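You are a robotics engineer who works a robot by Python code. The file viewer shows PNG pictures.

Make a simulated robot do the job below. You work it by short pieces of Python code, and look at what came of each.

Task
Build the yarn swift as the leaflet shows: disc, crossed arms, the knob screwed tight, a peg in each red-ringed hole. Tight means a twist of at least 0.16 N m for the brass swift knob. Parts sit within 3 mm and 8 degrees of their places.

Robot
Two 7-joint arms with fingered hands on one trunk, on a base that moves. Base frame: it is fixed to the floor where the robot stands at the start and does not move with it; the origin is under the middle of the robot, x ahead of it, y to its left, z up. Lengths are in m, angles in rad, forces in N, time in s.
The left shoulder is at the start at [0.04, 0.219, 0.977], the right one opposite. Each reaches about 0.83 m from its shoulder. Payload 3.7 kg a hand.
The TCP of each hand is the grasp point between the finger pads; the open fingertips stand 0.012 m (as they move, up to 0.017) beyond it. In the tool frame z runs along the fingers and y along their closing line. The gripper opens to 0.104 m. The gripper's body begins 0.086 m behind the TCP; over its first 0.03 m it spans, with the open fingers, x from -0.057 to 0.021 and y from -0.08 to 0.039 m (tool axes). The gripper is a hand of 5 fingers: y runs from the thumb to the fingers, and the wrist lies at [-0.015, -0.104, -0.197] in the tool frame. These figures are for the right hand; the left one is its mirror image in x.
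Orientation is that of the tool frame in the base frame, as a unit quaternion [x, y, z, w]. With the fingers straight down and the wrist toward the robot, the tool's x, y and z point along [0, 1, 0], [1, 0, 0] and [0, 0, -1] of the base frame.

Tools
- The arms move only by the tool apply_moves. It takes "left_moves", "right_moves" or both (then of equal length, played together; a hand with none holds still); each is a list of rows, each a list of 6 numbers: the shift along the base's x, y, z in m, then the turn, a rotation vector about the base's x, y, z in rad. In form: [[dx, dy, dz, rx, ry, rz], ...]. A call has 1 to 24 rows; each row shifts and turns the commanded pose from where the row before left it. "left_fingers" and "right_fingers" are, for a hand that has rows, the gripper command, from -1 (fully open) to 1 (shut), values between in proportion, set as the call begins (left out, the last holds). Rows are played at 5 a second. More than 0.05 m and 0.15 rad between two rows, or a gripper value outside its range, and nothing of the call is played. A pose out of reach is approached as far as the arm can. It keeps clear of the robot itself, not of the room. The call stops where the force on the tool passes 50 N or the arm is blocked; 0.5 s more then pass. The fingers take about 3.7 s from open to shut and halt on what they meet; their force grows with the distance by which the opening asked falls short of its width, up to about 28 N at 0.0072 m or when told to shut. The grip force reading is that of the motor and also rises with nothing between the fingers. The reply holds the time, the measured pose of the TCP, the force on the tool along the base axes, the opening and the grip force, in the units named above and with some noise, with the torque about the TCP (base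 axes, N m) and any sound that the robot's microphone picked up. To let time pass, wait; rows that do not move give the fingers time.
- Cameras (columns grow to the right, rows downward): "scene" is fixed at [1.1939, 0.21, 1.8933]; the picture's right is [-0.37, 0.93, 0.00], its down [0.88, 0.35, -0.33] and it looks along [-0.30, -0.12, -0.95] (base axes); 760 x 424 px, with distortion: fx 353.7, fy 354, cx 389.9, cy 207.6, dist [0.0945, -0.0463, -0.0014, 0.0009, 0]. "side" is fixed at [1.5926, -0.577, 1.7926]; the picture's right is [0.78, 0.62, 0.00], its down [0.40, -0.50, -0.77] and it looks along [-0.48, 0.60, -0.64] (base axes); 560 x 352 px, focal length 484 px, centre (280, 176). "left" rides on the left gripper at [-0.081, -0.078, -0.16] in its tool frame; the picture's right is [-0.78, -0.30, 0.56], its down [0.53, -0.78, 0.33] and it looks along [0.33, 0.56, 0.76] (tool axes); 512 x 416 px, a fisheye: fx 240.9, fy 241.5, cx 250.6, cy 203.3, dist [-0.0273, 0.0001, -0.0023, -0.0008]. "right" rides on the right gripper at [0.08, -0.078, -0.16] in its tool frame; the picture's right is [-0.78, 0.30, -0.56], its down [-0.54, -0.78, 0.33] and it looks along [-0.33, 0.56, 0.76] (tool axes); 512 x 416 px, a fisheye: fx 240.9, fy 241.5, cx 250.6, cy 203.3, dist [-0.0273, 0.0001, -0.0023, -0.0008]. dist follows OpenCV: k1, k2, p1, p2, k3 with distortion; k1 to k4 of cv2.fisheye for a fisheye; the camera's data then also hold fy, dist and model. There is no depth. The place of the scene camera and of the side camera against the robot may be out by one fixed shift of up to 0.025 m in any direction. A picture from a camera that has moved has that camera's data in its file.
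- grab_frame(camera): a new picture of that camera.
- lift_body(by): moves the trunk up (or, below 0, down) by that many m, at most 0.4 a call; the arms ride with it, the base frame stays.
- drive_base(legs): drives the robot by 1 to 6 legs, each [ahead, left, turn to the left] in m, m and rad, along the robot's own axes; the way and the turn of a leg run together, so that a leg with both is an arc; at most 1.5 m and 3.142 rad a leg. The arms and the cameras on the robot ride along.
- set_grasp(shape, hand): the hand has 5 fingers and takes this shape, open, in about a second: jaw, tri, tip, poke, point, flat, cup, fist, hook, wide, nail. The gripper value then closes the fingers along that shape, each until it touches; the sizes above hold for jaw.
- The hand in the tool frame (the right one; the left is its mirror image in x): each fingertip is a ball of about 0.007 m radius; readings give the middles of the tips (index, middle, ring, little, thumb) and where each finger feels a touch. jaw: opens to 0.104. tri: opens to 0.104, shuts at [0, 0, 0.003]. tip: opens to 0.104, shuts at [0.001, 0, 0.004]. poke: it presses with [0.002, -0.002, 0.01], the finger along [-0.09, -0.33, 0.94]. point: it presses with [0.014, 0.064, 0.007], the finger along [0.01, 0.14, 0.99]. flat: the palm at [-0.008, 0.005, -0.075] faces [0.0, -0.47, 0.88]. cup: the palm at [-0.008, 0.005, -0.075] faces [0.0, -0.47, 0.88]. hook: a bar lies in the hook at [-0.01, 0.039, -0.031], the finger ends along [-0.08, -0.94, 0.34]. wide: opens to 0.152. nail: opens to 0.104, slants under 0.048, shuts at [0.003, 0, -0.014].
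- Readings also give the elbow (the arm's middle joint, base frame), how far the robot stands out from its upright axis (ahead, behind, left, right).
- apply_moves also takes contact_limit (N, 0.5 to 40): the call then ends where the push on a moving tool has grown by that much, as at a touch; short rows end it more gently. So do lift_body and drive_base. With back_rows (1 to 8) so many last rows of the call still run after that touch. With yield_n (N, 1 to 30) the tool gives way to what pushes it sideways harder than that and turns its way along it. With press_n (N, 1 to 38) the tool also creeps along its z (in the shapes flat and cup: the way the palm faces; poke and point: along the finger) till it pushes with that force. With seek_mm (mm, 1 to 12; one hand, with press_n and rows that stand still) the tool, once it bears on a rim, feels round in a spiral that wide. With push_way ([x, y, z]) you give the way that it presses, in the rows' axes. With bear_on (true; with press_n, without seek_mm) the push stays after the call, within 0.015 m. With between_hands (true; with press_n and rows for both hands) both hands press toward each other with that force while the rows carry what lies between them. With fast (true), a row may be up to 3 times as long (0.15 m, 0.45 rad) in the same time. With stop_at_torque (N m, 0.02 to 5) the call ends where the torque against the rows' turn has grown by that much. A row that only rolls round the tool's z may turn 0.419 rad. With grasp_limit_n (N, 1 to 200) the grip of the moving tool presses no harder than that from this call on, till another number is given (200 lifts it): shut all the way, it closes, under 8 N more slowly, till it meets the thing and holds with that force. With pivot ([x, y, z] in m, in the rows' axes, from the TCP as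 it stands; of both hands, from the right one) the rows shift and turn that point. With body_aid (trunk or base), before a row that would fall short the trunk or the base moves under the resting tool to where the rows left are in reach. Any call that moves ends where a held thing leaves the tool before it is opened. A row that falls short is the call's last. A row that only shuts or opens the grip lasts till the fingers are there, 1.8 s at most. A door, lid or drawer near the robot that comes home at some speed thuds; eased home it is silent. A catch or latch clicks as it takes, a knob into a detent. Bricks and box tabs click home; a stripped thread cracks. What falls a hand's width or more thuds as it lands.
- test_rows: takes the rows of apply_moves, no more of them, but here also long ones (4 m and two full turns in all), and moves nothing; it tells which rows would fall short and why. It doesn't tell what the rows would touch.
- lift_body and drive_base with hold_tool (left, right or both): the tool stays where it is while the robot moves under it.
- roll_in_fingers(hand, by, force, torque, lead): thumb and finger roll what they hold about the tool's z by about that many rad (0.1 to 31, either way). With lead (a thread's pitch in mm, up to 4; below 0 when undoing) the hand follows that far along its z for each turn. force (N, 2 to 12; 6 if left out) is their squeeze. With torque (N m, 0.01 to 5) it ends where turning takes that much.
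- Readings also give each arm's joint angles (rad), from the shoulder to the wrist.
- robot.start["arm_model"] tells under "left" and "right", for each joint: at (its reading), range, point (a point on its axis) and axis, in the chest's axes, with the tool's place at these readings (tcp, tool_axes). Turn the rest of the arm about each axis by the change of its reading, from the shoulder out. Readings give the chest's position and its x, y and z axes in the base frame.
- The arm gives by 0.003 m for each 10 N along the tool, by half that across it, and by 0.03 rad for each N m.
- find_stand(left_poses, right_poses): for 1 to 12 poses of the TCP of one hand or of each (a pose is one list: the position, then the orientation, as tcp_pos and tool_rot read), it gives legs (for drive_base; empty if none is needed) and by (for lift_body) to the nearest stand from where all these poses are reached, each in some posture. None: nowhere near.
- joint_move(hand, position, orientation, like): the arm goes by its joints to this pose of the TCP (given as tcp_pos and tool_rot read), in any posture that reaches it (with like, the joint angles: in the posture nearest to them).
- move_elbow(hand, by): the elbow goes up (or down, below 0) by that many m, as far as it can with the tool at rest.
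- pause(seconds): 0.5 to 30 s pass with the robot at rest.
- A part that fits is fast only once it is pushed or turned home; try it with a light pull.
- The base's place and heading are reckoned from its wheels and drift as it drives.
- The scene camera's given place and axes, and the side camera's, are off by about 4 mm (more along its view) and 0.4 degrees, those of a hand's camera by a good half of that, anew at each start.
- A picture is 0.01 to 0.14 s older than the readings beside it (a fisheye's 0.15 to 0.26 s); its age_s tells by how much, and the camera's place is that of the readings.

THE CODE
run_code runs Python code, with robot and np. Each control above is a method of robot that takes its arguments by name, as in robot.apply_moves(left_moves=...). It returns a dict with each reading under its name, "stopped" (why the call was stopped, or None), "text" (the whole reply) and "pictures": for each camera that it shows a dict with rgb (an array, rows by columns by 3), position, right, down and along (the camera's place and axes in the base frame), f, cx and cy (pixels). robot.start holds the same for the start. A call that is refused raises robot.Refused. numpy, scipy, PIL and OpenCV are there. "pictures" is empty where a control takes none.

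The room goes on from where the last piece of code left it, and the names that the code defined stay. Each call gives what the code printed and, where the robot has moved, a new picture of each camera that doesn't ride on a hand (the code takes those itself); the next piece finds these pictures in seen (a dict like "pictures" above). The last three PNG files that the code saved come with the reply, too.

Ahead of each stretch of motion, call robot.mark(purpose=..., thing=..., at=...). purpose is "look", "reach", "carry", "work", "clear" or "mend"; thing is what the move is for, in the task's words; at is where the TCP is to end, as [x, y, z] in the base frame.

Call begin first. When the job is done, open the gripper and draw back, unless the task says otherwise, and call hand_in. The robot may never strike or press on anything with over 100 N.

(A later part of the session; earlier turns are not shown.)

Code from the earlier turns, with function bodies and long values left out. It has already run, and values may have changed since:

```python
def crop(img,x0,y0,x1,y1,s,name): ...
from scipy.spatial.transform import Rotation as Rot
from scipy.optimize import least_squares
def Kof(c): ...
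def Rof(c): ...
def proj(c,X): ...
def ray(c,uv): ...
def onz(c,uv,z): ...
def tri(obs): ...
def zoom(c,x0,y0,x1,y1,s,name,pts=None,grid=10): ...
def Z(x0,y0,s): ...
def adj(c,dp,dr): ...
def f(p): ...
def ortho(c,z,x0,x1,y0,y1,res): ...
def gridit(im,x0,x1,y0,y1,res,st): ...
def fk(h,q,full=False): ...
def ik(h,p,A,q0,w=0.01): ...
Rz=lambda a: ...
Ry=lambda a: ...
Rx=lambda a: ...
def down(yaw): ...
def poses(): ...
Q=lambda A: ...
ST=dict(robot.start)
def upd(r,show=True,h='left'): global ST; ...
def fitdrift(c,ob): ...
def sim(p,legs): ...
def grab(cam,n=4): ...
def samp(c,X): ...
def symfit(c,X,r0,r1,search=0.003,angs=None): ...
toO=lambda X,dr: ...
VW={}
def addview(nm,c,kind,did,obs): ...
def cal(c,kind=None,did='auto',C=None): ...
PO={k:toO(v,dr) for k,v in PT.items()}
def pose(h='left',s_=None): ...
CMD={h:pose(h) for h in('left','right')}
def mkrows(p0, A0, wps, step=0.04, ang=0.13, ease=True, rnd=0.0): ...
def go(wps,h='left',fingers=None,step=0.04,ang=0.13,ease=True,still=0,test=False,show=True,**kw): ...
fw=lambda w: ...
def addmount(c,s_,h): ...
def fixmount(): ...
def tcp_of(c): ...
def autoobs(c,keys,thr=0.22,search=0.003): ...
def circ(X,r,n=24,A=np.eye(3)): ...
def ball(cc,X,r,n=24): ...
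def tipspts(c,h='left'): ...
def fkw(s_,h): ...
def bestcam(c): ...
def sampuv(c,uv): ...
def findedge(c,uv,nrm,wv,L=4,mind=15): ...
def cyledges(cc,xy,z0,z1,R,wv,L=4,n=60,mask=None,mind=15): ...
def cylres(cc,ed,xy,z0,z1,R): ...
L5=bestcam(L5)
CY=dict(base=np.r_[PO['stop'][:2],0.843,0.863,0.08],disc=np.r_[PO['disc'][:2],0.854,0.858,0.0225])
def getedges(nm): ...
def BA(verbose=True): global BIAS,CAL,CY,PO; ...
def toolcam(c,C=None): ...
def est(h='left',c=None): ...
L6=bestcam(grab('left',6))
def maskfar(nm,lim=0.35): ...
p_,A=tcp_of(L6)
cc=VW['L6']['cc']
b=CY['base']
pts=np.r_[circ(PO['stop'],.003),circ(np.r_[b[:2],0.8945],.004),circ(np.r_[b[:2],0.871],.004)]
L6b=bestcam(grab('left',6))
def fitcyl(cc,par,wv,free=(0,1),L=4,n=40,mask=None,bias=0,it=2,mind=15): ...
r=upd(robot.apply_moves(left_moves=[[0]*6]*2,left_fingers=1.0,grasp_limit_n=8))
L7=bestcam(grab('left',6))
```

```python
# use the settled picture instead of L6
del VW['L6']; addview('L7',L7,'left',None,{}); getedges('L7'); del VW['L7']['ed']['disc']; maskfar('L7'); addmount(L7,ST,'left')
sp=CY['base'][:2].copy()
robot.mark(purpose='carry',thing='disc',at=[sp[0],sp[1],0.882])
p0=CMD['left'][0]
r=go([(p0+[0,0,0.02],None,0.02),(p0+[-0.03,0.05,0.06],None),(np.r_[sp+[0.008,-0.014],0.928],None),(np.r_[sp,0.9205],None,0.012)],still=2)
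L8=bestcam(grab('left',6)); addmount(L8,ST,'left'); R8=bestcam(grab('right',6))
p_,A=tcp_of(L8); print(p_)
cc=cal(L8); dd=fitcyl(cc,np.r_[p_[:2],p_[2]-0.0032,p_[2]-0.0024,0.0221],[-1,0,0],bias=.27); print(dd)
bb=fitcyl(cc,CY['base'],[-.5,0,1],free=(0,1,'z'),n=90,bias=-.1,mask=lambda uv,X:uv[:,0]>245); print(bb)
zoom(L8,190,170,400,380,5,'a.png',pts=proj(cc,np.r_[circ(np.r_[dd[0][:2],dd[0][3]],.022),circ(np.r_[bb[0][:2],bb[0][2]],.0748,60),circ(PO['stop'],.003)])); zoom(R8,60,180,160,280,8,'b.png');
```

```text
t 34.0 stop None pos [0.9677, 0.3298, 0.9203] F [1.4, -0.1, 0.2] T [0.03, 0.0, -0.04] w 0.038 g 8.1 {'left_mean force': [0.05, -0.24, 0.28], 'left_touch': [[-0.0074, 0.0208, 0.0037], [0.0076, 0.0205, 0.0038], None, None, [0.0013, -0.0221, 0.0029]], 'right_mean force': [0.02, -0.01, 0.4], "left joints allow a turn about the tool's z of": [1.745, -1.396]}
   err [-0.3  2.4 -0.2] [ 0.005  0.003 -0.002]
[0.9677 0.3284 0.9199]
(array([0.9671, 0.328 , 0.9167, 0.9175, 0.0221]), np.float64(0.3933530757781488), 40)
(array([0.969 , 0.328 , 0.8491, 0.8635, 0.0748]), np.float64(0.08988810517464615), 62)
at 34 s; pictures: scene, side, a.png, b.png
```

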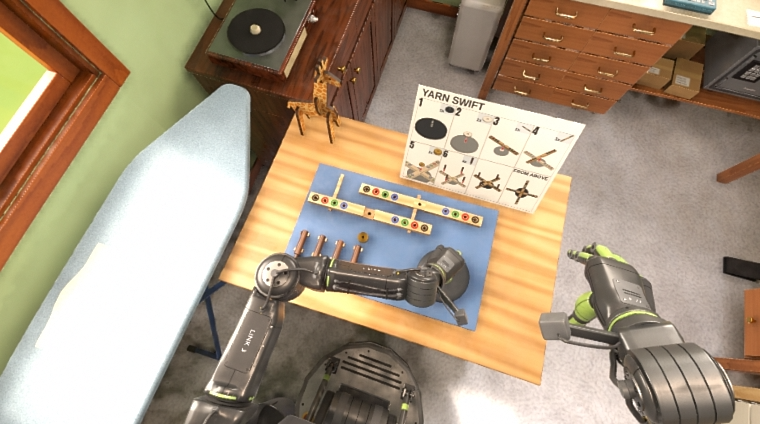

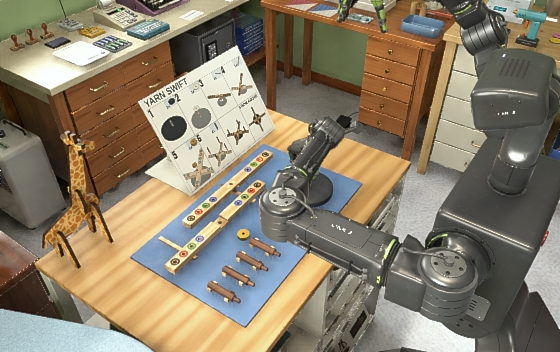

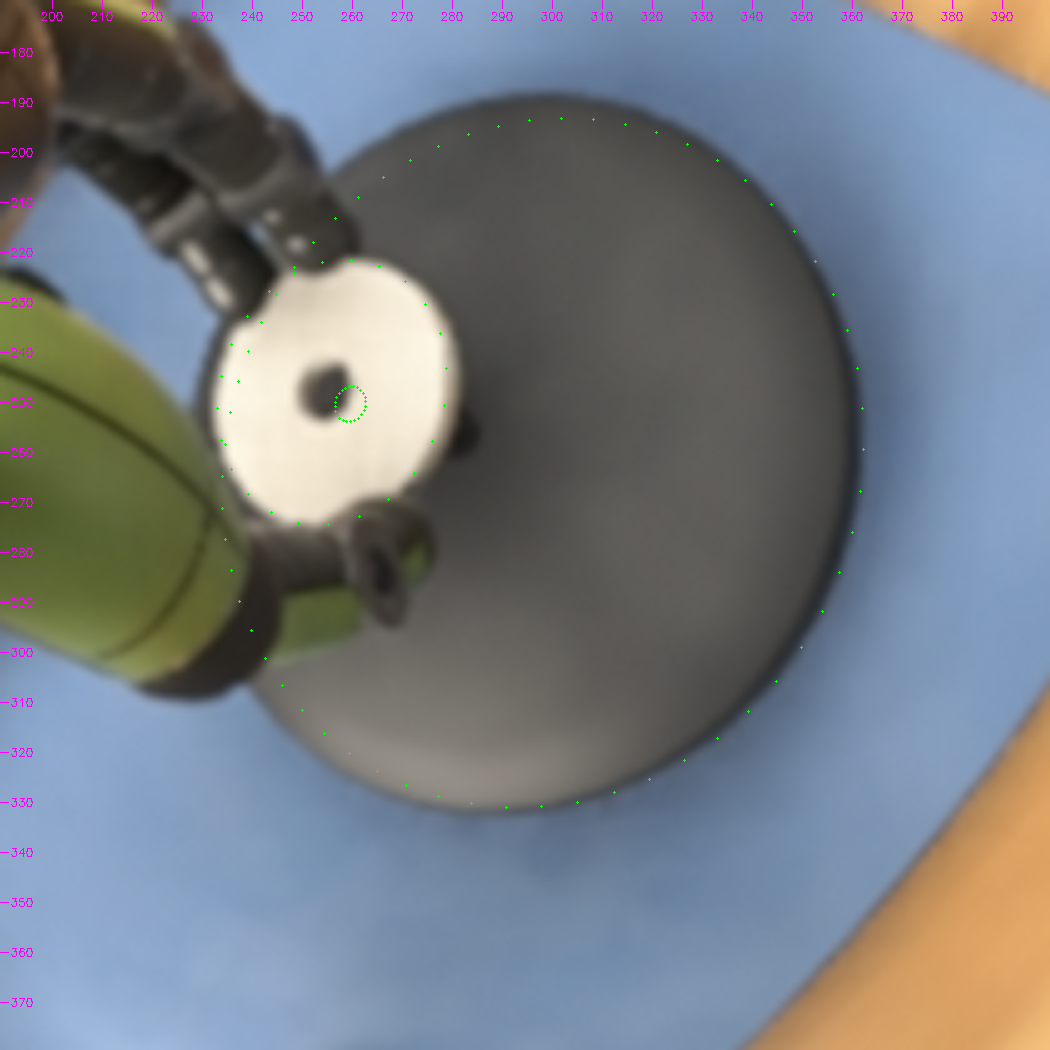

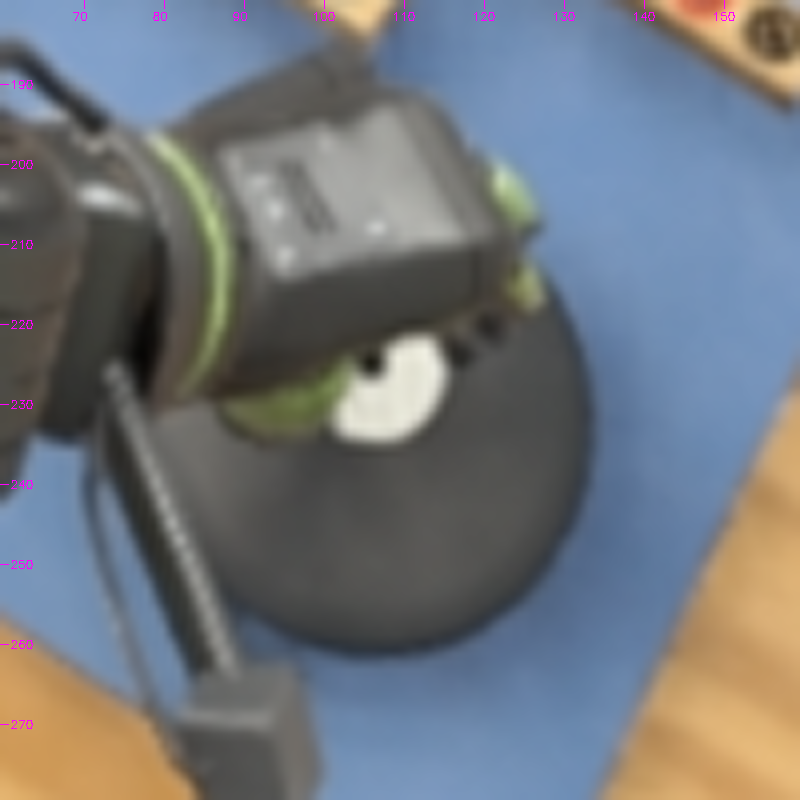

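```python
zd_=p_[2]-0.0033
h1=onz(cc,(254.5,247.6),zd_); print(h1, h1[:2]-bb[0][:2])
cr=cal(R8); br=fitcyl(cr,CY['base'],[-.5,0,1],n=90,mask=lambda uv,X:(uv[:,1]>225)&(uv[:,0]>95)); h2=onz(cr,(106.0,224.4),zd_); print(br,h2,h2[:2]-br[0][:2])
off=((h1[:2]-bb[0][:2])*2+(h2[:2]-br[0][:2]))/3; print(off)
p0=CMD['left'][0]-np.r_[off,0]
r=go([(p0+[0,0,-0.002],None,0.003),(np.r_[p0[:2],0.9045],None,0.004)],ease=False,still=2,contact_limit=3)
L9=bestcam(grab('left',6)); addmount(L9,ST,'left'); p_,A=tcp_of(L9); print(p_); cc=cal(L9)
bb=fitcyl(cc,CY['base'],[-.5,0,1],free=(0,1,'z'),n=90,bias=-.1,mask=lambda uv,X:uv[:,0]>245); print(bb)
zoom(L9,225,215,295,285,14,'a.png',pts=proj(cc,np.r_[circ(np.r_[bb[0][:2],p_[2]-.0033],.022),circ(np.r_[bb[0][:2],p_[2]-.0033],.0045),circ(np.r_[bb[0][:2],PO['stop'][2]],.003)]));
```

```text
[0.9665 0.3277 0.9166] [-0.0025 -0.0003]
(array([0.9675, 0.3287, 0.8492, 0.8636, 0.0748]), np.float64(0.06670604465529884), 31) [0.9652 0.328  0.9166] [-0.0024 -0.0007]
[-0.0024 -0.0004]
t 35.6 stop None pos [0.9701, 0.3287, 0.9051] F [0.1, 0.2, 0.5] T [0.0, 0.0, 0.0] w 0.0377 g 8.0 {'left_mean force': [-0.47, -0.17, 0.01], 'left_touch': [[-0.0074, 0.0203, 0.004], [0.0082, 0.0197, 0.0037], None, None, [0.0018, -0.0224, 0.0026]], 'right_mean force': [-0.15, 0.07, 0.1], "left joints allow a turn about the tool's z of": [1.745, -1.396]}
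   err [-0.3  0.8  0.6] [ 0.005  0.003 -0.   ]
[0.9699 0.3282 0.9051]
(array([0.9679, 0.3276, 0.8496, 0.8641, 0.0748]), np.float64(0.09621536871606193), 58)
at 36 s; pictures: scene, side, a.png
```

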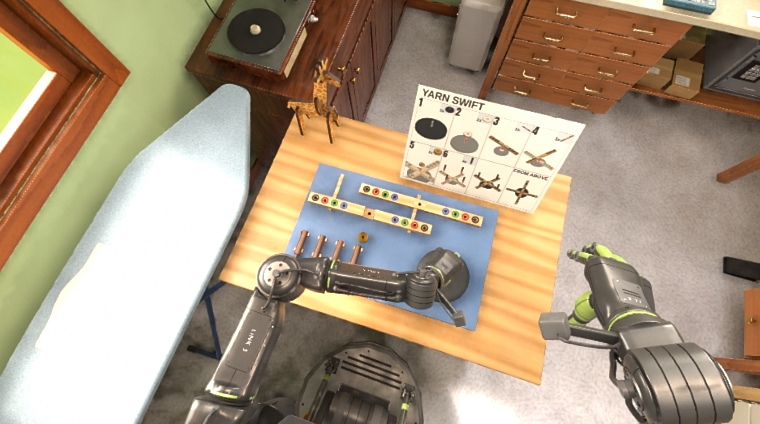

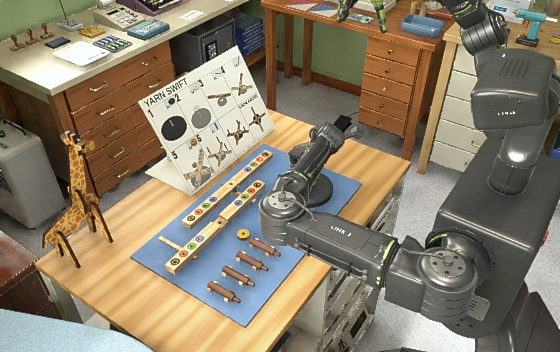

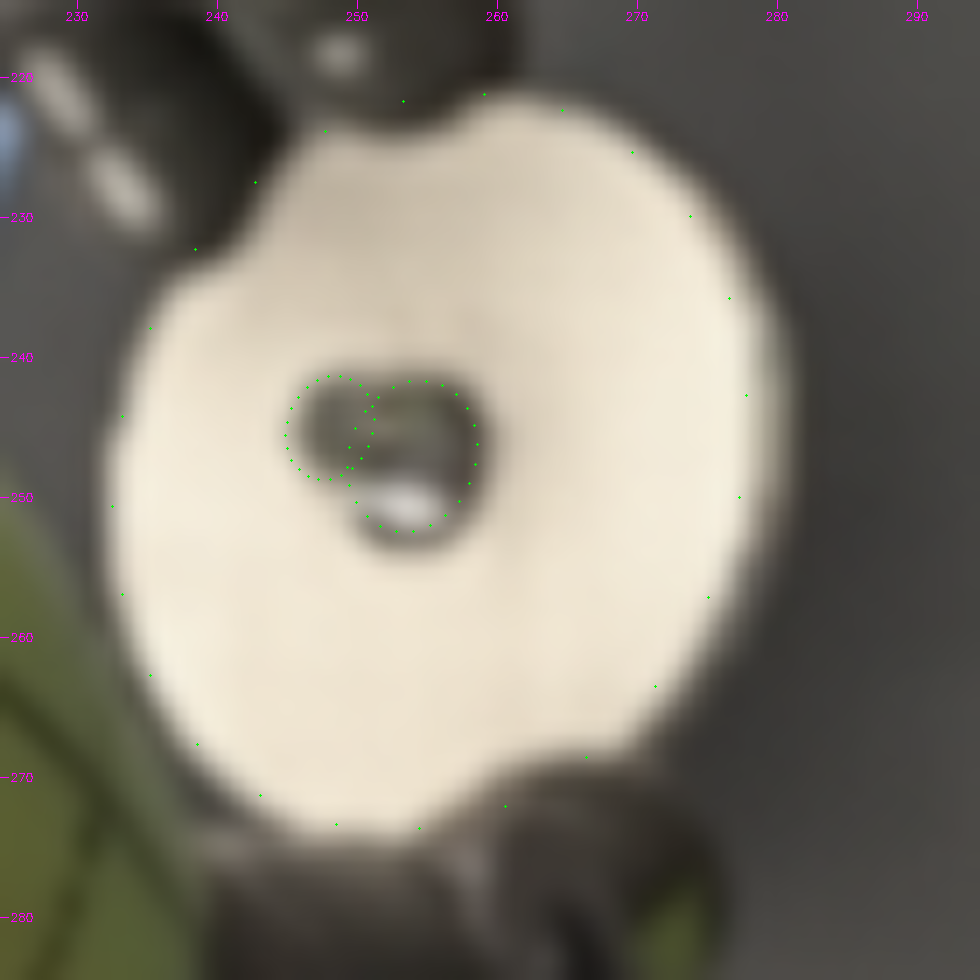

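```python
p0=CMD['left'][0]+[-0.0006,0,0]
r=go([(p0+[0,0,-0.003],None,0.004),(np.r_[p0[:2],0.8815],None,0.004)],ease=False,still=2,contact_limit=3)
L10=bestcam(grab('left',6)); addmount(L10,ST,'left'); p_,A=tcp_of(L10); print(p_); cc=cal(L10)
bb=fitcyl(cc,CY['base'],[-.5,0,1],free=(0,1,'z'),n=90,bias=-.1,mask=lambda uv,X:uv[:,0]>245); print(bb)
zoom(L10,195,200,305,300,10,'a.png',pts=proj(cc,np.r_[circ(np.r_[bb[0][:2],p_[2]-.0033],.022),circ(np.r_[bb[0][:2],p_[2]-.0033],.0045),circ(np.r_[bb[0][:2],PO['stop'][2]],.003)]));
```

```text
t 37.6 stop stopped in row 7 (left hand): the force on the tool changed by as much as was asked; the commanded pose now lies on the row's line, as far along as the tool got pos [0.9684, 0.3286, 0.8846] F [-1.0, -1.3, 1.0] T [-0.04, -0.03, -0.01] w 0.0377 g 7.8 {'left_touch': [[-0.0066, 0.0202, 0.0037], [0.0084, 0.0198, 0.0036], None, None, [0.0001, -0.0235, 0.0038]], "left joints allow a turn about the tool's z of": [1.745, -1.396], 'stopped in row 7 (left hand)': "the force on the tool changed by as much as was asked; the commanded pose now lies on the row's line, as far along as the tool got"}
[0.9687 0.3286 0.8841]
(array([0.9679, 0.3278, 0.8497, 0.8642, 0.0748]), np.float64(0.09316631634265912), 53)
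at 38 s; pictures: scene, side, a.png
```

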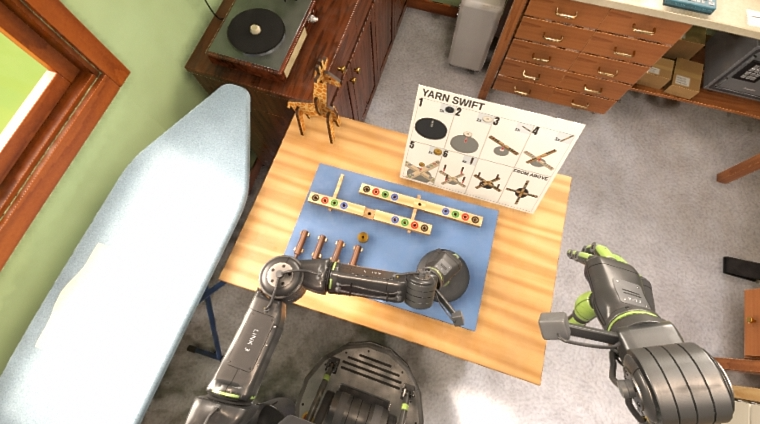

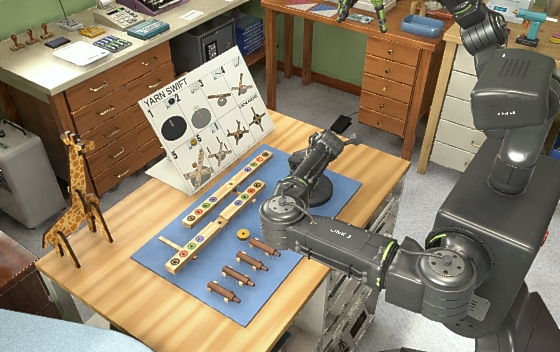

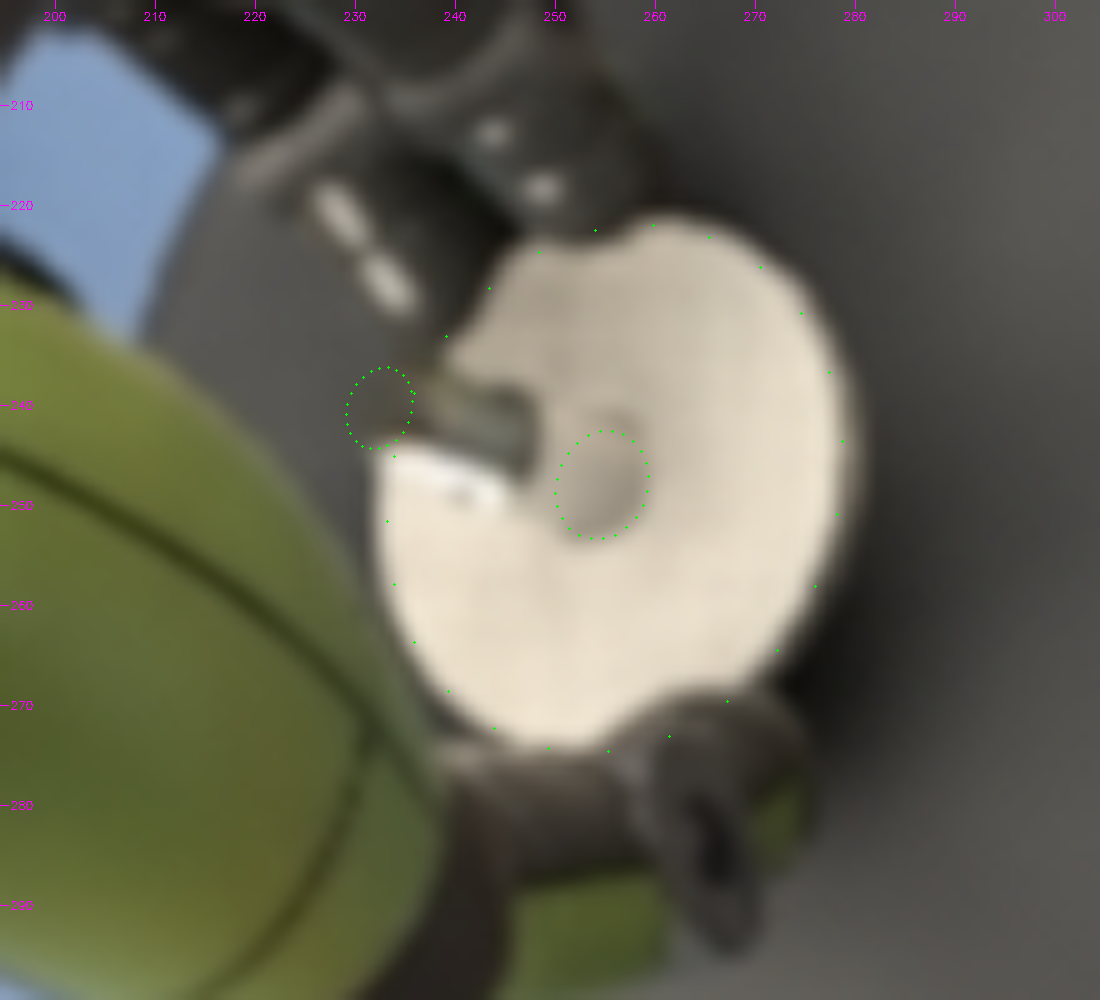

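```python
robot.mark(purpose='clear',thing='disc',at=[0.968,0.328,0.935])
r=upd(robot.apply_moves(left_moves=[[0]*6],left_fingers=fw(0.052)))
CMD['left']=(tcp_of(L10)[0]+[0.0003,-0.0006,0],down(2.7))
p0=CMD['left'][0]; Ac=(PO['Ak-']+PO['Ak+'])/2; ax=PO['Ak+']-PO['Ak-']; yawA=np.arctan2(ax[1],ax[0])+np.pi/2; print(Ac,yawA)
robot.mark(purpose='reach',thing='lower arm (notch up)',at=[Ac[0],Ac[1],0.864])
r=go([(np.r_[p0[:2],0.932],None,0.025),([0.93,0.23,0.945],down(2.9)),(np.r_[Ac[:2]+[0.005,0.015],0.92],down(yawA)),(np.r_[Ac[:2],0.898],None,0.025)],still=2)
L11=bestcam(grab('left',6)); addmount(L11,ST,'left'); R11=bestcam(grab('right',6))
addview('L11',L11,'left',None,autoobs(L11,['Ab+','Ag+','Ar+','Ak+','Bb-','Bb+','Bg+','Br+','Bk+','knob','Bc'],.3)); getedges('L11'); del VW['L11']['ed']['disc']; maskfar('L11')
for nm,c in (('L8',L8),('L9',L9)):
    addview(nm,c,'left',None,{}); b=CY['base']; VW[nm]['ed']=dict(base=cyledges(cal(c),b[:2],*b[2:],[0,.5,.5],mask=lambda uv,X:uv[:,0]>262))
BA(); print(PO['Ak-'],PO['Ak+'],PO['knob'],tcp_of(L11)[0])
zoom(L11,180,40,512,400,3,'a.png',pts=proj(VW['L11']['cc'],list(PO.values())));
```

```text
t 38.9 stop None pos [0.9689, 0.329, 0.8846] F [1.2, 0.1, 1.3] T [-0.01, 0.01, 0.0] w 0.0534 g 0.0 {'left_mean force': [-0.2, -0.4, 0.89], 'left_touch': [None, [0.0125, 0.0331, 0.0117], None, None, [-0.0037, -0.0399, 0.0115]], 'right_mean force': [0.11, 0.11, 0.22], "left joints allow a turn about the tool's z of": [1.745, -1.396]}
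[0.8648 0.0677 0.8735] 3.192009497615603
t 41.7 stop None pos [0.8647, 0.0657, 0.8975] F [-0.4, -0.5, 0.3] T [0.03, -0.05, -0.02] w 0.0521 g 0.0 {'left_mean force': [0.58, 0.1, -0.4], 'right_mean force': [-0.32, 0.01, 0.07], "left joints allow a turn about the tool's z of": [1.571, -1.571]}
   err [-0.1 -2.  -0.5] [ 0.004  0.013 -0.002]
Ab+ 0.03 [ 0.9 -0.3] | Ag+ 0.02 [ 0.7 -0.3] | Ar+ 0.02 [ 0.7 -0.2] | Ak+ 0.01 [ 0.7 -0.3] | Bb- 0.05 [ 1.2 -0.2] | Bb+ 0.03 [ 1.  -0.4] | Bg+ 0.05 [ 1.  -0.5] | Br+ 0.08 [ 1.  -0.6] | knob 0.02 [1.  0.3] | Bc 0.03 [ 1.7 -0.2] | 
S rms 0.14 base 60 0.13 disc 30 0.15 
D rms 0.14 base 60 0.11 disc 30 0.24 
R0 rms 0.22 base 44 0.13 [-0.  -0.1 -0.1 -0.2  0.3 -0.7]
L0 rms 0.18 base 45 0.12 [ 0.   0.1  0.  -0.2 -0.1  0.7]
L3 rms 0.18 base 60 0.13 disc 30 0.10 [ 0.1  0.2 -0.4  0.  -0.7 -1. ]
R3 rms 0.12 base 60 0.19 disc 30 0.10 [ 0.  -0.   0.2 -0.3  0.2  0.9]
L4 rms 0.07 base 60 0.09 disc 30 0.10 [-0.4 -0.  -0.2  0.   0.2 -0.2]
L5 rms 0.07 base 45 0.16 disc 30 0.18 [ 0.2 -0.3  0.  -0.4 -0.2  0.5]
base 37 0.43 [ 0.9 -0.1  1.2  0.  -0.  -0.1]
L11 rms 0.07 base 16 1.11 [-0.3  0.2  0.5  0.1  0.1  0. ]
base 37 0.14 [-0.7 -0.2 -0.2 -0.1  0.3  0. ]
base 34 0.16 [ 0.2  0.2 -0.4  0.2 -0.2 -0. ]
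cost 95.42780921349006
left [ 0.0001 -0.0007  0.001  -0.0071  0.005   0.0013] [0.0008 0.0008 0.0016 0.0016 0.0011 0.0016] 
right [ 0.0026  0.0011 -0.0022  0.0001 -0.0037 -0.003 ] [0.0015 0.0014 0.0017 0.002  0.002  0.002 ] 
sd pt [0.001  0.0009 0.0016]
{'base': array([0.9686, 0.3278, 0.8497, 0.864 , 0.075 ]), 'disc': array([1.0503, 0.1849, 0.8586, 0.8597, 0.0221])} [0.001  0.0008 0.0015 0.0015 0.0002 0.0009 0.0008 0.0016 0.0016 0.0003] {('left', 'base'): -0.18, ('left', 'disc'): 0.27, ('right', 'base'): -0.05, ('right', 'disc'): 0.12, ('scene', 'base'): 0.03, ('scene', 'disc'): 0.29, ('side', 'base'): -0.06, ('side', 'disc'): 0.37}
[ 0.8741 -0.1017  0.8739] [0.8569 0.2379 0.874 ] [0.9401 0.0753 0.8641] [0.8648 0.0656 0.8973]
at 42 s; pictures: scene, side, a.png
```

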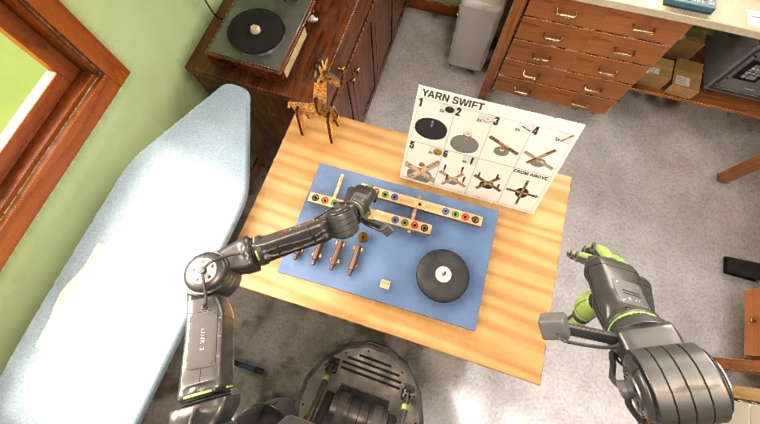

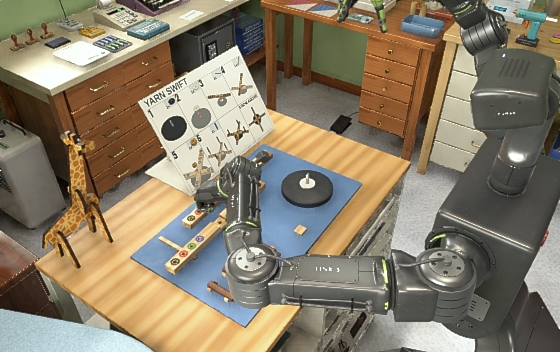

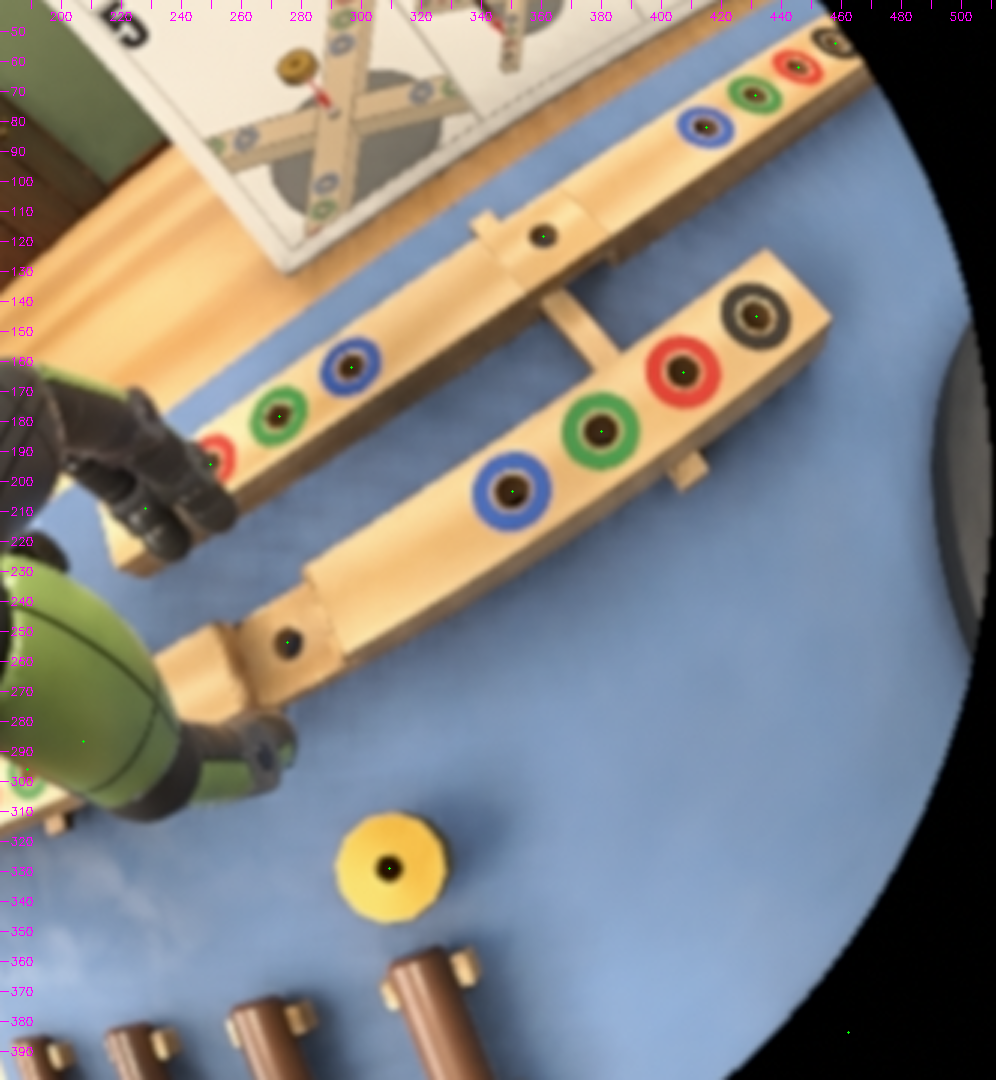

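```python
del VW['L11']['ed']; del VW['L7']
cc=VW['L11']['cc']; z_=Z(180,40,3)
Ac=(PO['Ak-']+PO['Ak+'])/2; ax=PO['Ak+']-PO['Ak-']; ax/=np.linalg.norm(ax); yawA=np.arctan2(ax[1],ax[0])+np.pi/2
FA=np.stack([ax,np.cross([0,0,1],ax),[0,0,1]],1)
for q in [(766,249),(832,317),(304,568),(346,655)]: print(FA.T@(onz(cc,z_(*q),Ac[2])-Ac))
def box(c0,F,x0,x1,w,z0,z1,n=30):
    out=[]
    for z in(z0,z1):
        for y in(-w,w): out+=[[x,y,z] for x in np.linspace(x0,x1,n)]
        for x in(x0,x1): out+=[[x,y,z] for y in np.linspace(-w,w,8)]
    return c0+np.array(out)@F.T
Bc=(PO['Bk-']+PO['Bk+'])/2; bx_=PO['Bk+']-PO['Bk-']; bx_/=np.linalg.norm(bx_); FB=np.stack([bx_,np.cross([0,0,1],bx_),[0,0,1]],1)
pts=np.r_[box(Ac,FA,0.015,0.185,0.014,-0.018,0),box(Ac,FA,-0.015,0.015,0.014,-0.018,-0.009,6),box(Bc,FB,-.185,.185,.014,-.018,0,60),circ(Ac-[0,0,.009],.0045),circ(PO['Ar+'],.005),circ(PO['knob'],.015),circ(PO['knob'],.003)]
zoom(L11,230,90,470,360,5,'a.png',pts=proj(cc,pts))
D11=grab('side',6); zoom(D11,275,160,345,215,12,'b.png',pts=proj(cal(D11),circ(np.r_[CY['base'][:2],0.875],.022)));
```

```text
[0.1899 0.0149 0.    ]
[ 0.1903 -0.0146  0.    ]
[0.0171 0.0143 0.    ]
[ 0.0185 -0.0157  0.    ]
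at 42 s; pictures: a.png, b.png
```

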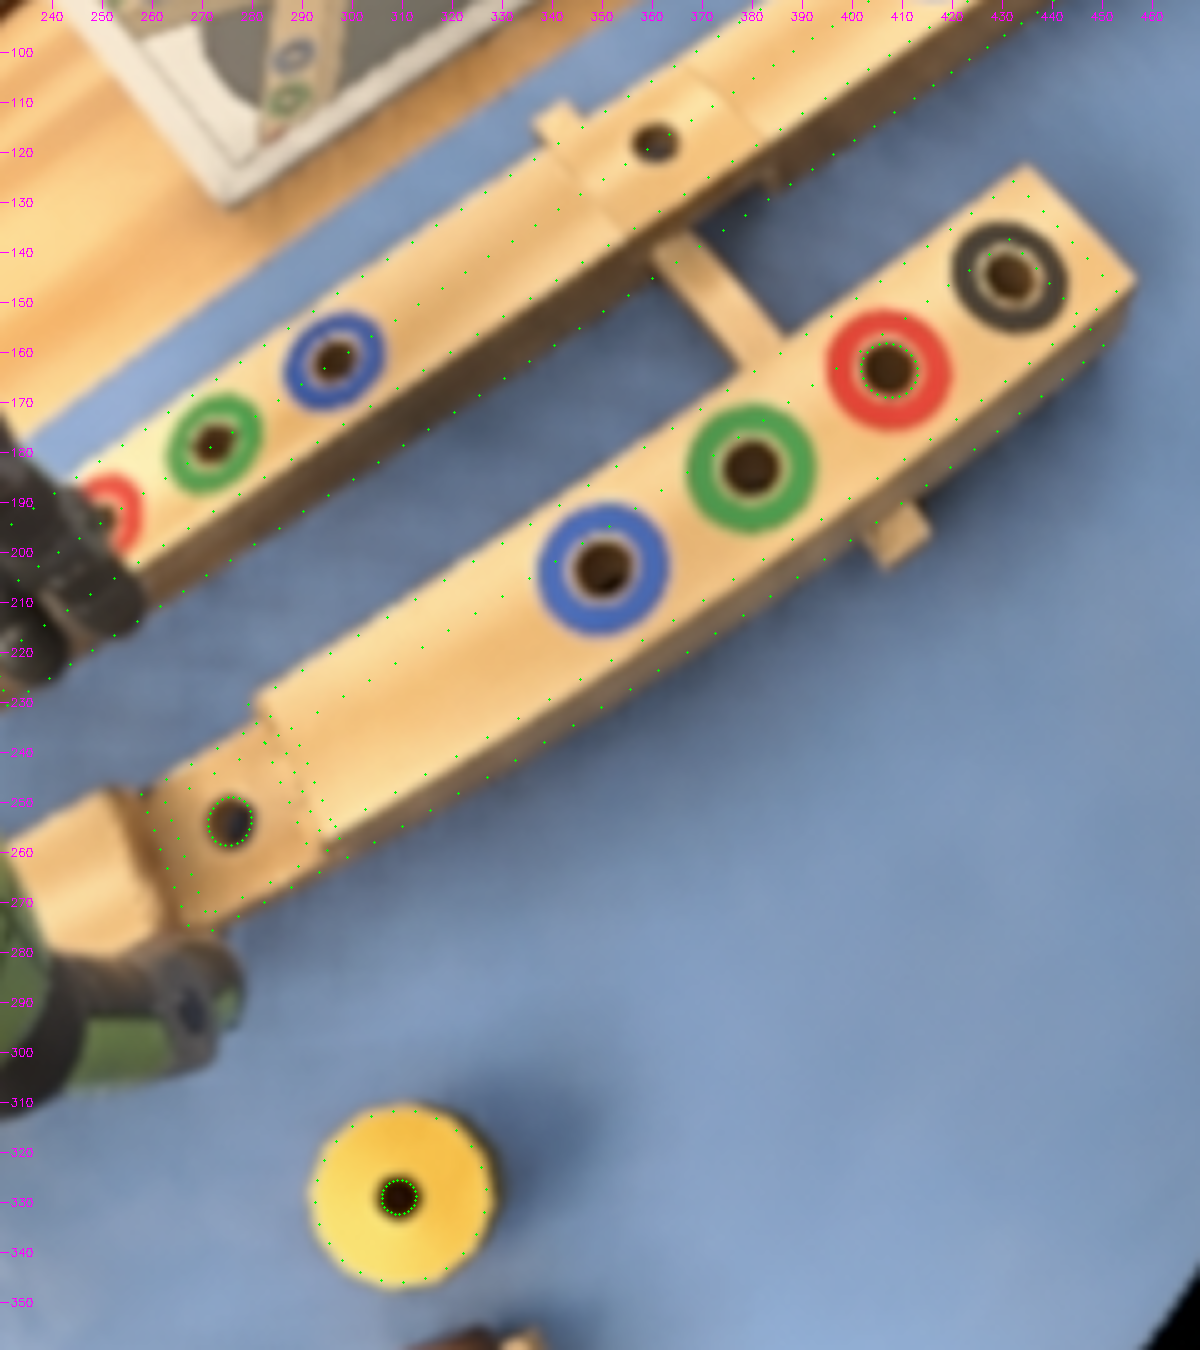

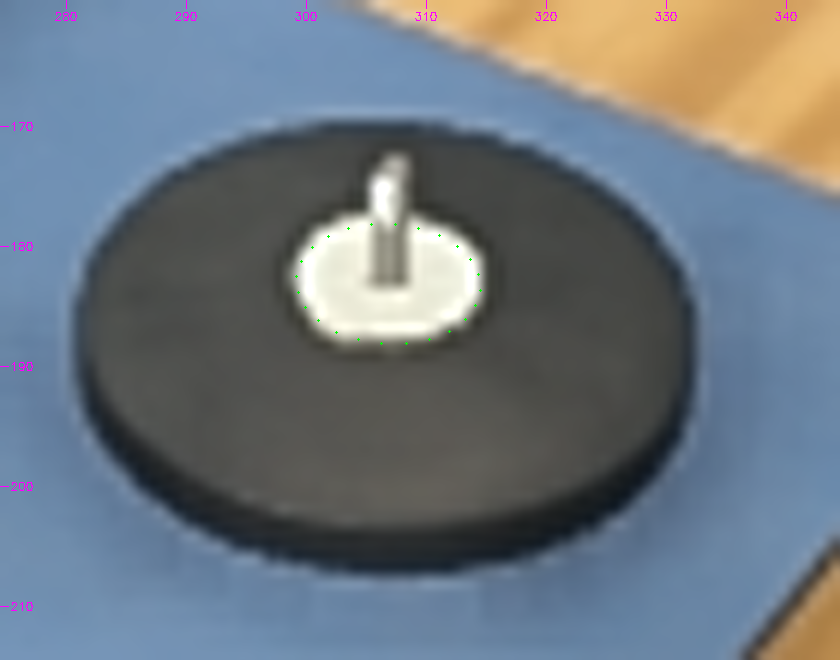

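```python
def sync(c): CMD[c['cam']]=tcp_of(c)
def look(h='left',n=6):
    c=bestcam(grab(h,n)); sync(c); return c
sync(L11)
robot.mark(purpose='reach',thing='lower arm (notch up)',at=[Ac[0],Ac[1],0.864])
r=go([(np.r_[Ac[:2]+[0.0005,0],0.864],down(yawA))],step=0.012,fingers=fw(0.044))
r=upd(robot.apply_moves(left_moves=[[0]*6]*2,left_fingers=1.0,grasp_limit_n=16)); print(r['left_fingertips'],r['left_tool_rot'])
L12=look(); o=autoobs(L12,['Ab+','Ag+','Ar+','Ak+','Bb-','Bb+','Bg+','knob','Bc'],.3)
zoom(L12,180,40,512,400,3,'a.png',pts=proj(cal(L12),list(PO.values())));
```

```text
t 42.9 stop None pos [0.8653, 0.0698, 0.8649] F [0.2, -1.0, 0.1] T [-0.01, -0.01, 0.0] w 0.0434 g 0.0 {"left joints allow a turn about the tool's z of": [1.571, -1.571]}
   err [-0.7  1.7  0.9] [-0.004 -0.002 -0.005]
t 44.6 stop None pos [0.865, 0.0702, 0.8652] F [-0.6, 0.5, -0.2] T [0.03, 0.0, -0.02] w 0.0229 g 16.3 {'left_mean force': [-0.46, -0.06, 0.15], 'left_touch': [[-0.0077, 0.0136, 0.0044], [0.0086, 0.014, 0.0043], None, None, [0.0005, -0.016, 0.0033]], 'right_mean force': [0.16, 0.08, -0.12], "left joints allow a turn about the tool's z of": [1.571, -1.571]}
[[-0.0082, 0.0187, 0.0044], [0.0096, 0.0197, 0.0045], [0.0238, -0.0066, -0.0623], [0.036, -0.0083, -0.0669], [-0.0001, -0.0211, 0.0034]] [0.723, -0.691, 0.002, 0.001]
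Ab+ 0.02 [-0.2 -0.5] | Ag+ 0.02 [-0.2 -0.3] | Ar+ 0.02 [-0.1 -0.2] | Ak+ 0.01 [-0.1 -0.2] | Bb- 0.05 [-0.5 -0.3] | Bb+ 0.04 [ 0.1 -0.2] | Bg+ 0.05 [ 0.1 -0. ] | knob 0.02 [-0.3 -0.7] | Bc 0.04 [ 0.1 -0.3] |
at 45 s; pictures: scene, side, a.png
```

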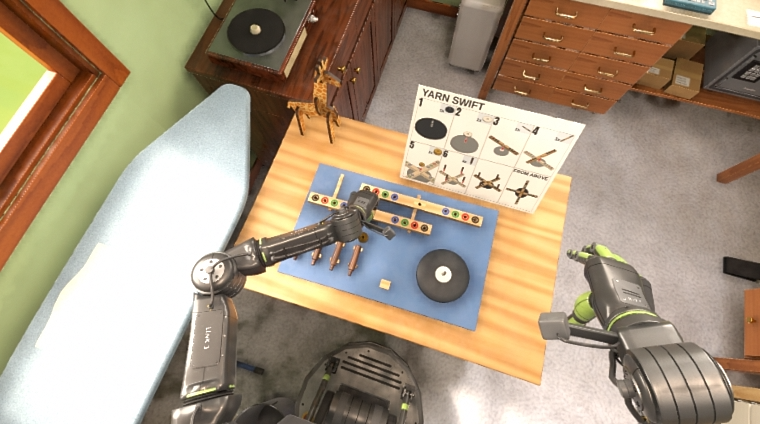

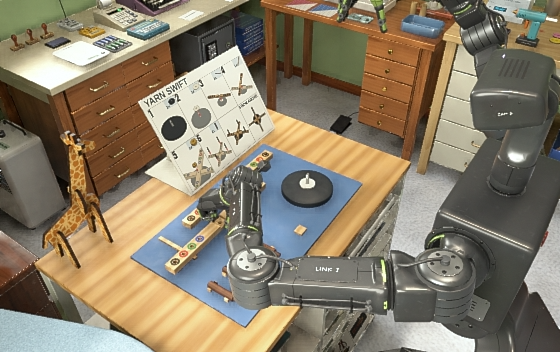

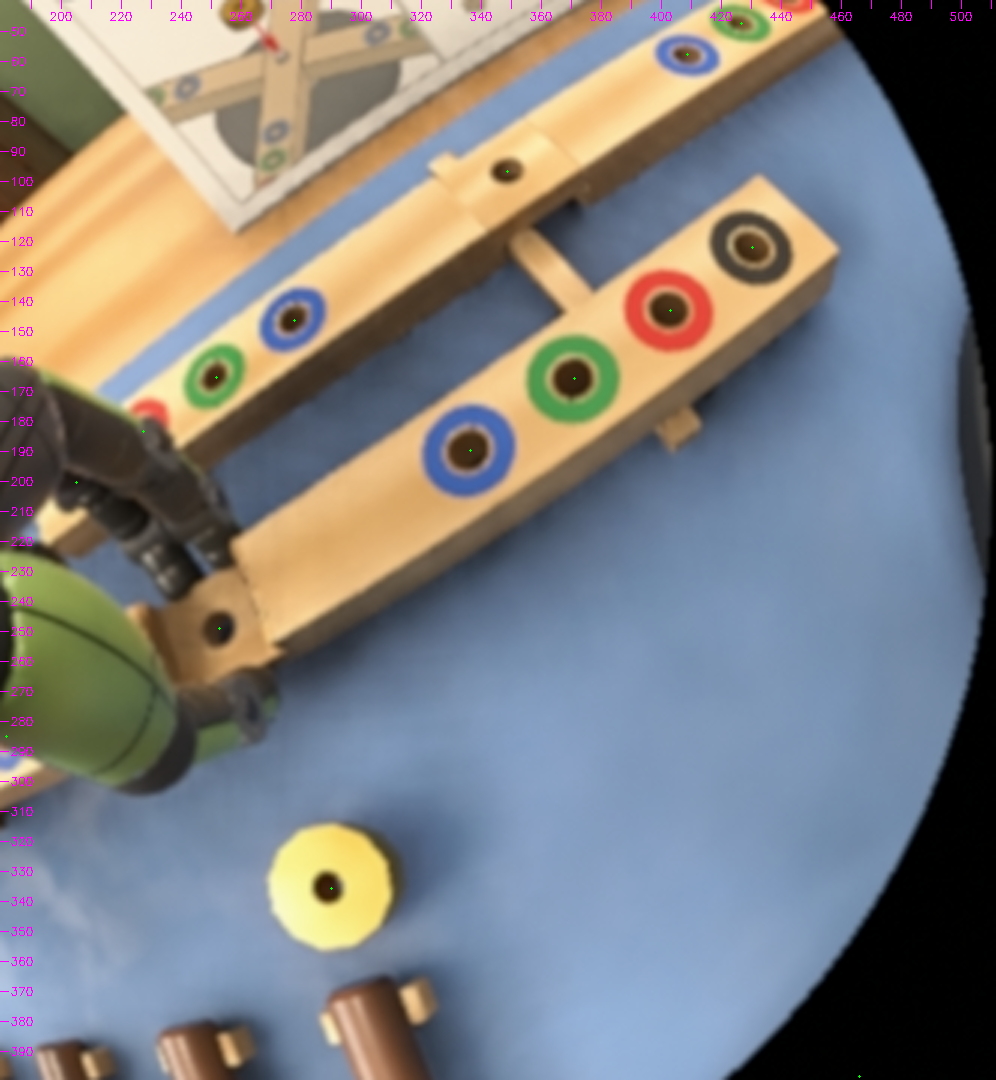

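```python
addmount(L12,ST,'left'); addview('L12',L12,'left',None,{k:v for k,v in o.items() if k[0]!='A'})
def relpose(c,Xw,Fw):
    p_,A=tcp_of(c); return A.T@(Xw-p_),A.T@Fw
def fitarm(c,t,F,feats,sig=(.0015,.0015,.0007,.02,.02,.02)):
    # t,F: arm frame (origin: top centre) in the tool; feats: list of (local point, r0, r1)
    p_,A=tcp_of(c); cc=cal(c); obs=[]
    for x,r0,r1 in feats:
        uv,cs,Xn=symfit(cc,p_+A@(t+F@np.array(x)),r0,r1,0.005); print(x,np.round(uv,2),round(cs,2),end=' | ')
        if cs<.3: obs.append((np.array(x),uv))
    def mk(v): return t+v[:3],Rot.from_rotvec(v[3:]).as_matrix()@F
    def f(v):
        t1,F1=mk(v); return np.r_[np.concatenate([(proj(cc,p_+A@(t1+F1@x))[0]-uv)/.15 for x,uv in obs]),v/np.array(sig)]
    s=least_squares(f,np.zeros(6),x_scale=1e-3); t1,F1=mk(s.x); print('\nchange',s.x,'cost',s.cost)
    return t1,F1,p_+A@t1,A@F1
featA=[((0,0,-.009),.002,.008)]+[((d,0,0),.007,.0135) for d in(.08,.11,.14,.17)]
tA,FAt=relpose(L12,Ac,FA); tA,FAt,Xw,Fw=fitarm(L12,tA,FAt,featA,sig=(.002,.002,.0002,.002,.002,.02)); print(tA,FAt)
sp=CY['base'][:2].copy()
def tool_for(t,F,Xw,Fw): A=Fw@F.T; return np.array(Xw)-A@t,A
pt,At=tool_for(tA,FAt,np.r_[sp,0.9104+0.005+0.019],FA); print(pt)
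p0=CMD['left'][0]
wp=[(p0+[0,0,0.02],None,0.015),(p0+[0.005,0.02,0.072],None,0.03),(pt+[-0.01,-0.025,0.012],At),(pt,At,0.015)]
go(wp,test=True)
robot.mark(purpose='carry',thing='lower arm (notch up)',at=[pt[0],pt[1],0.886])
r=go(wp,still=2)
L13=look(); t1,F1,Xw,Fw=fitarm(L13,tA,FAt,featA); print(Xw,Fw)
cc=cal(L13); bb=fitcyl(cc,CY['base'],[-.5,0,1],free=(0,1,'z'),n=120,bias=-.1,mask=lambda uv,X:(uv[:,0]>262)&(np.abs(np.array([(onz(cc,u,Xw[2]-.009)-Xw)@Fw[:,1] for u in uv]))>.027)); print(bb)
zoom(L13,190,150,420,380,5,'a.png',pts=proj(cc,np.r_[circ(np.r_[bb[0][:2],bb[0][2]],.075,60),circ(np.r_[bb[0][:2],0.876],.022),circ(PO['stop'],.003)]));
```

```text
(0, 0, -0.009) [252.21 249.11] 0.14 | (0.08, 0, 0) [335.54 189.58] 0.02 | (0.11, 0, 0) [370.43 165.6 ] 0.02 | (0.14, 0, 0) [402.42 142.78] 0.02 | (0.17, 0, 0) [430.06 121.86] 0.01 | 
change [ 0.0004 -0.0001 -0.0002  0.0001 -0.0008  0.0004] cost 1.5838950278113848
[ 0.0017 -0.001  -0.0089] [[-1.      0.0045  0.0048]
 [ 0.0044  1.     -0.0008]
 [-0.0049 -0.0008 -1.    ]]
[0.9675 0.3294 0.9255]
12 every row is in reach
left fingertips at the last pose, as now bent (base frame): [[0.949, 0.337, 0.921], [0.95, 0.32, 0.921], [0.977, 0.307, 0.987], [0.978, 0.295, 0.992], [0.99, 0.331, 0.922]]
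t 47.6 stop None pos [0.9716, 0.332, 0.9235] F [0.3, -0.5, -1.2] T [0.0, 0.01, -0.01] w 0.0228 g 16.2 {'left_mean force': [-0.27, -0.17, -1.58], 'left_touch': [[-0.0086, 0.0136, 0.0038], [0.0088, 0.0137, 0.0041], None, None, [0.0004, -0.0153, 0.0028]], 'right_mean force': [-0.07, -0.33, 0.23], "left joints allow a turn about the tool's z of": [2.094, -0.873]}
   err [ 4.1  2.6 -2. ] [ 0.002 -0.005  0.001]
(0, 0, -0.009) [252.22 249.14] 0.26 | (0.08, 0, 0) [336.1  190.26] 0.02 | (0.11, 0, 0) [371.25 166.43] 0.02 | (0.14, 0, 0) [403.59 143.55] 0.03 | (0.17, 0, 0) [431.61 122.49] 0.01 | 
change [-0.     -0.0003 -0.0003 -0.0059 -0.0035  0.0082] cost 0.9848232202850404
[0.9717 0.3295 0.933 ] [[-0.0429 -0.9991 -0.0005]
 [ 0.9991 -0.0429 -0.0045]
 [ 0.0047 -0.0007  1.    ]]
(array([0.9684, 0.3279, 0.849 , 0.8633, 0.075 ]), np.float64(0.10305258250442344), 51)
at 48 s; pictures: scene, side, a.png
```

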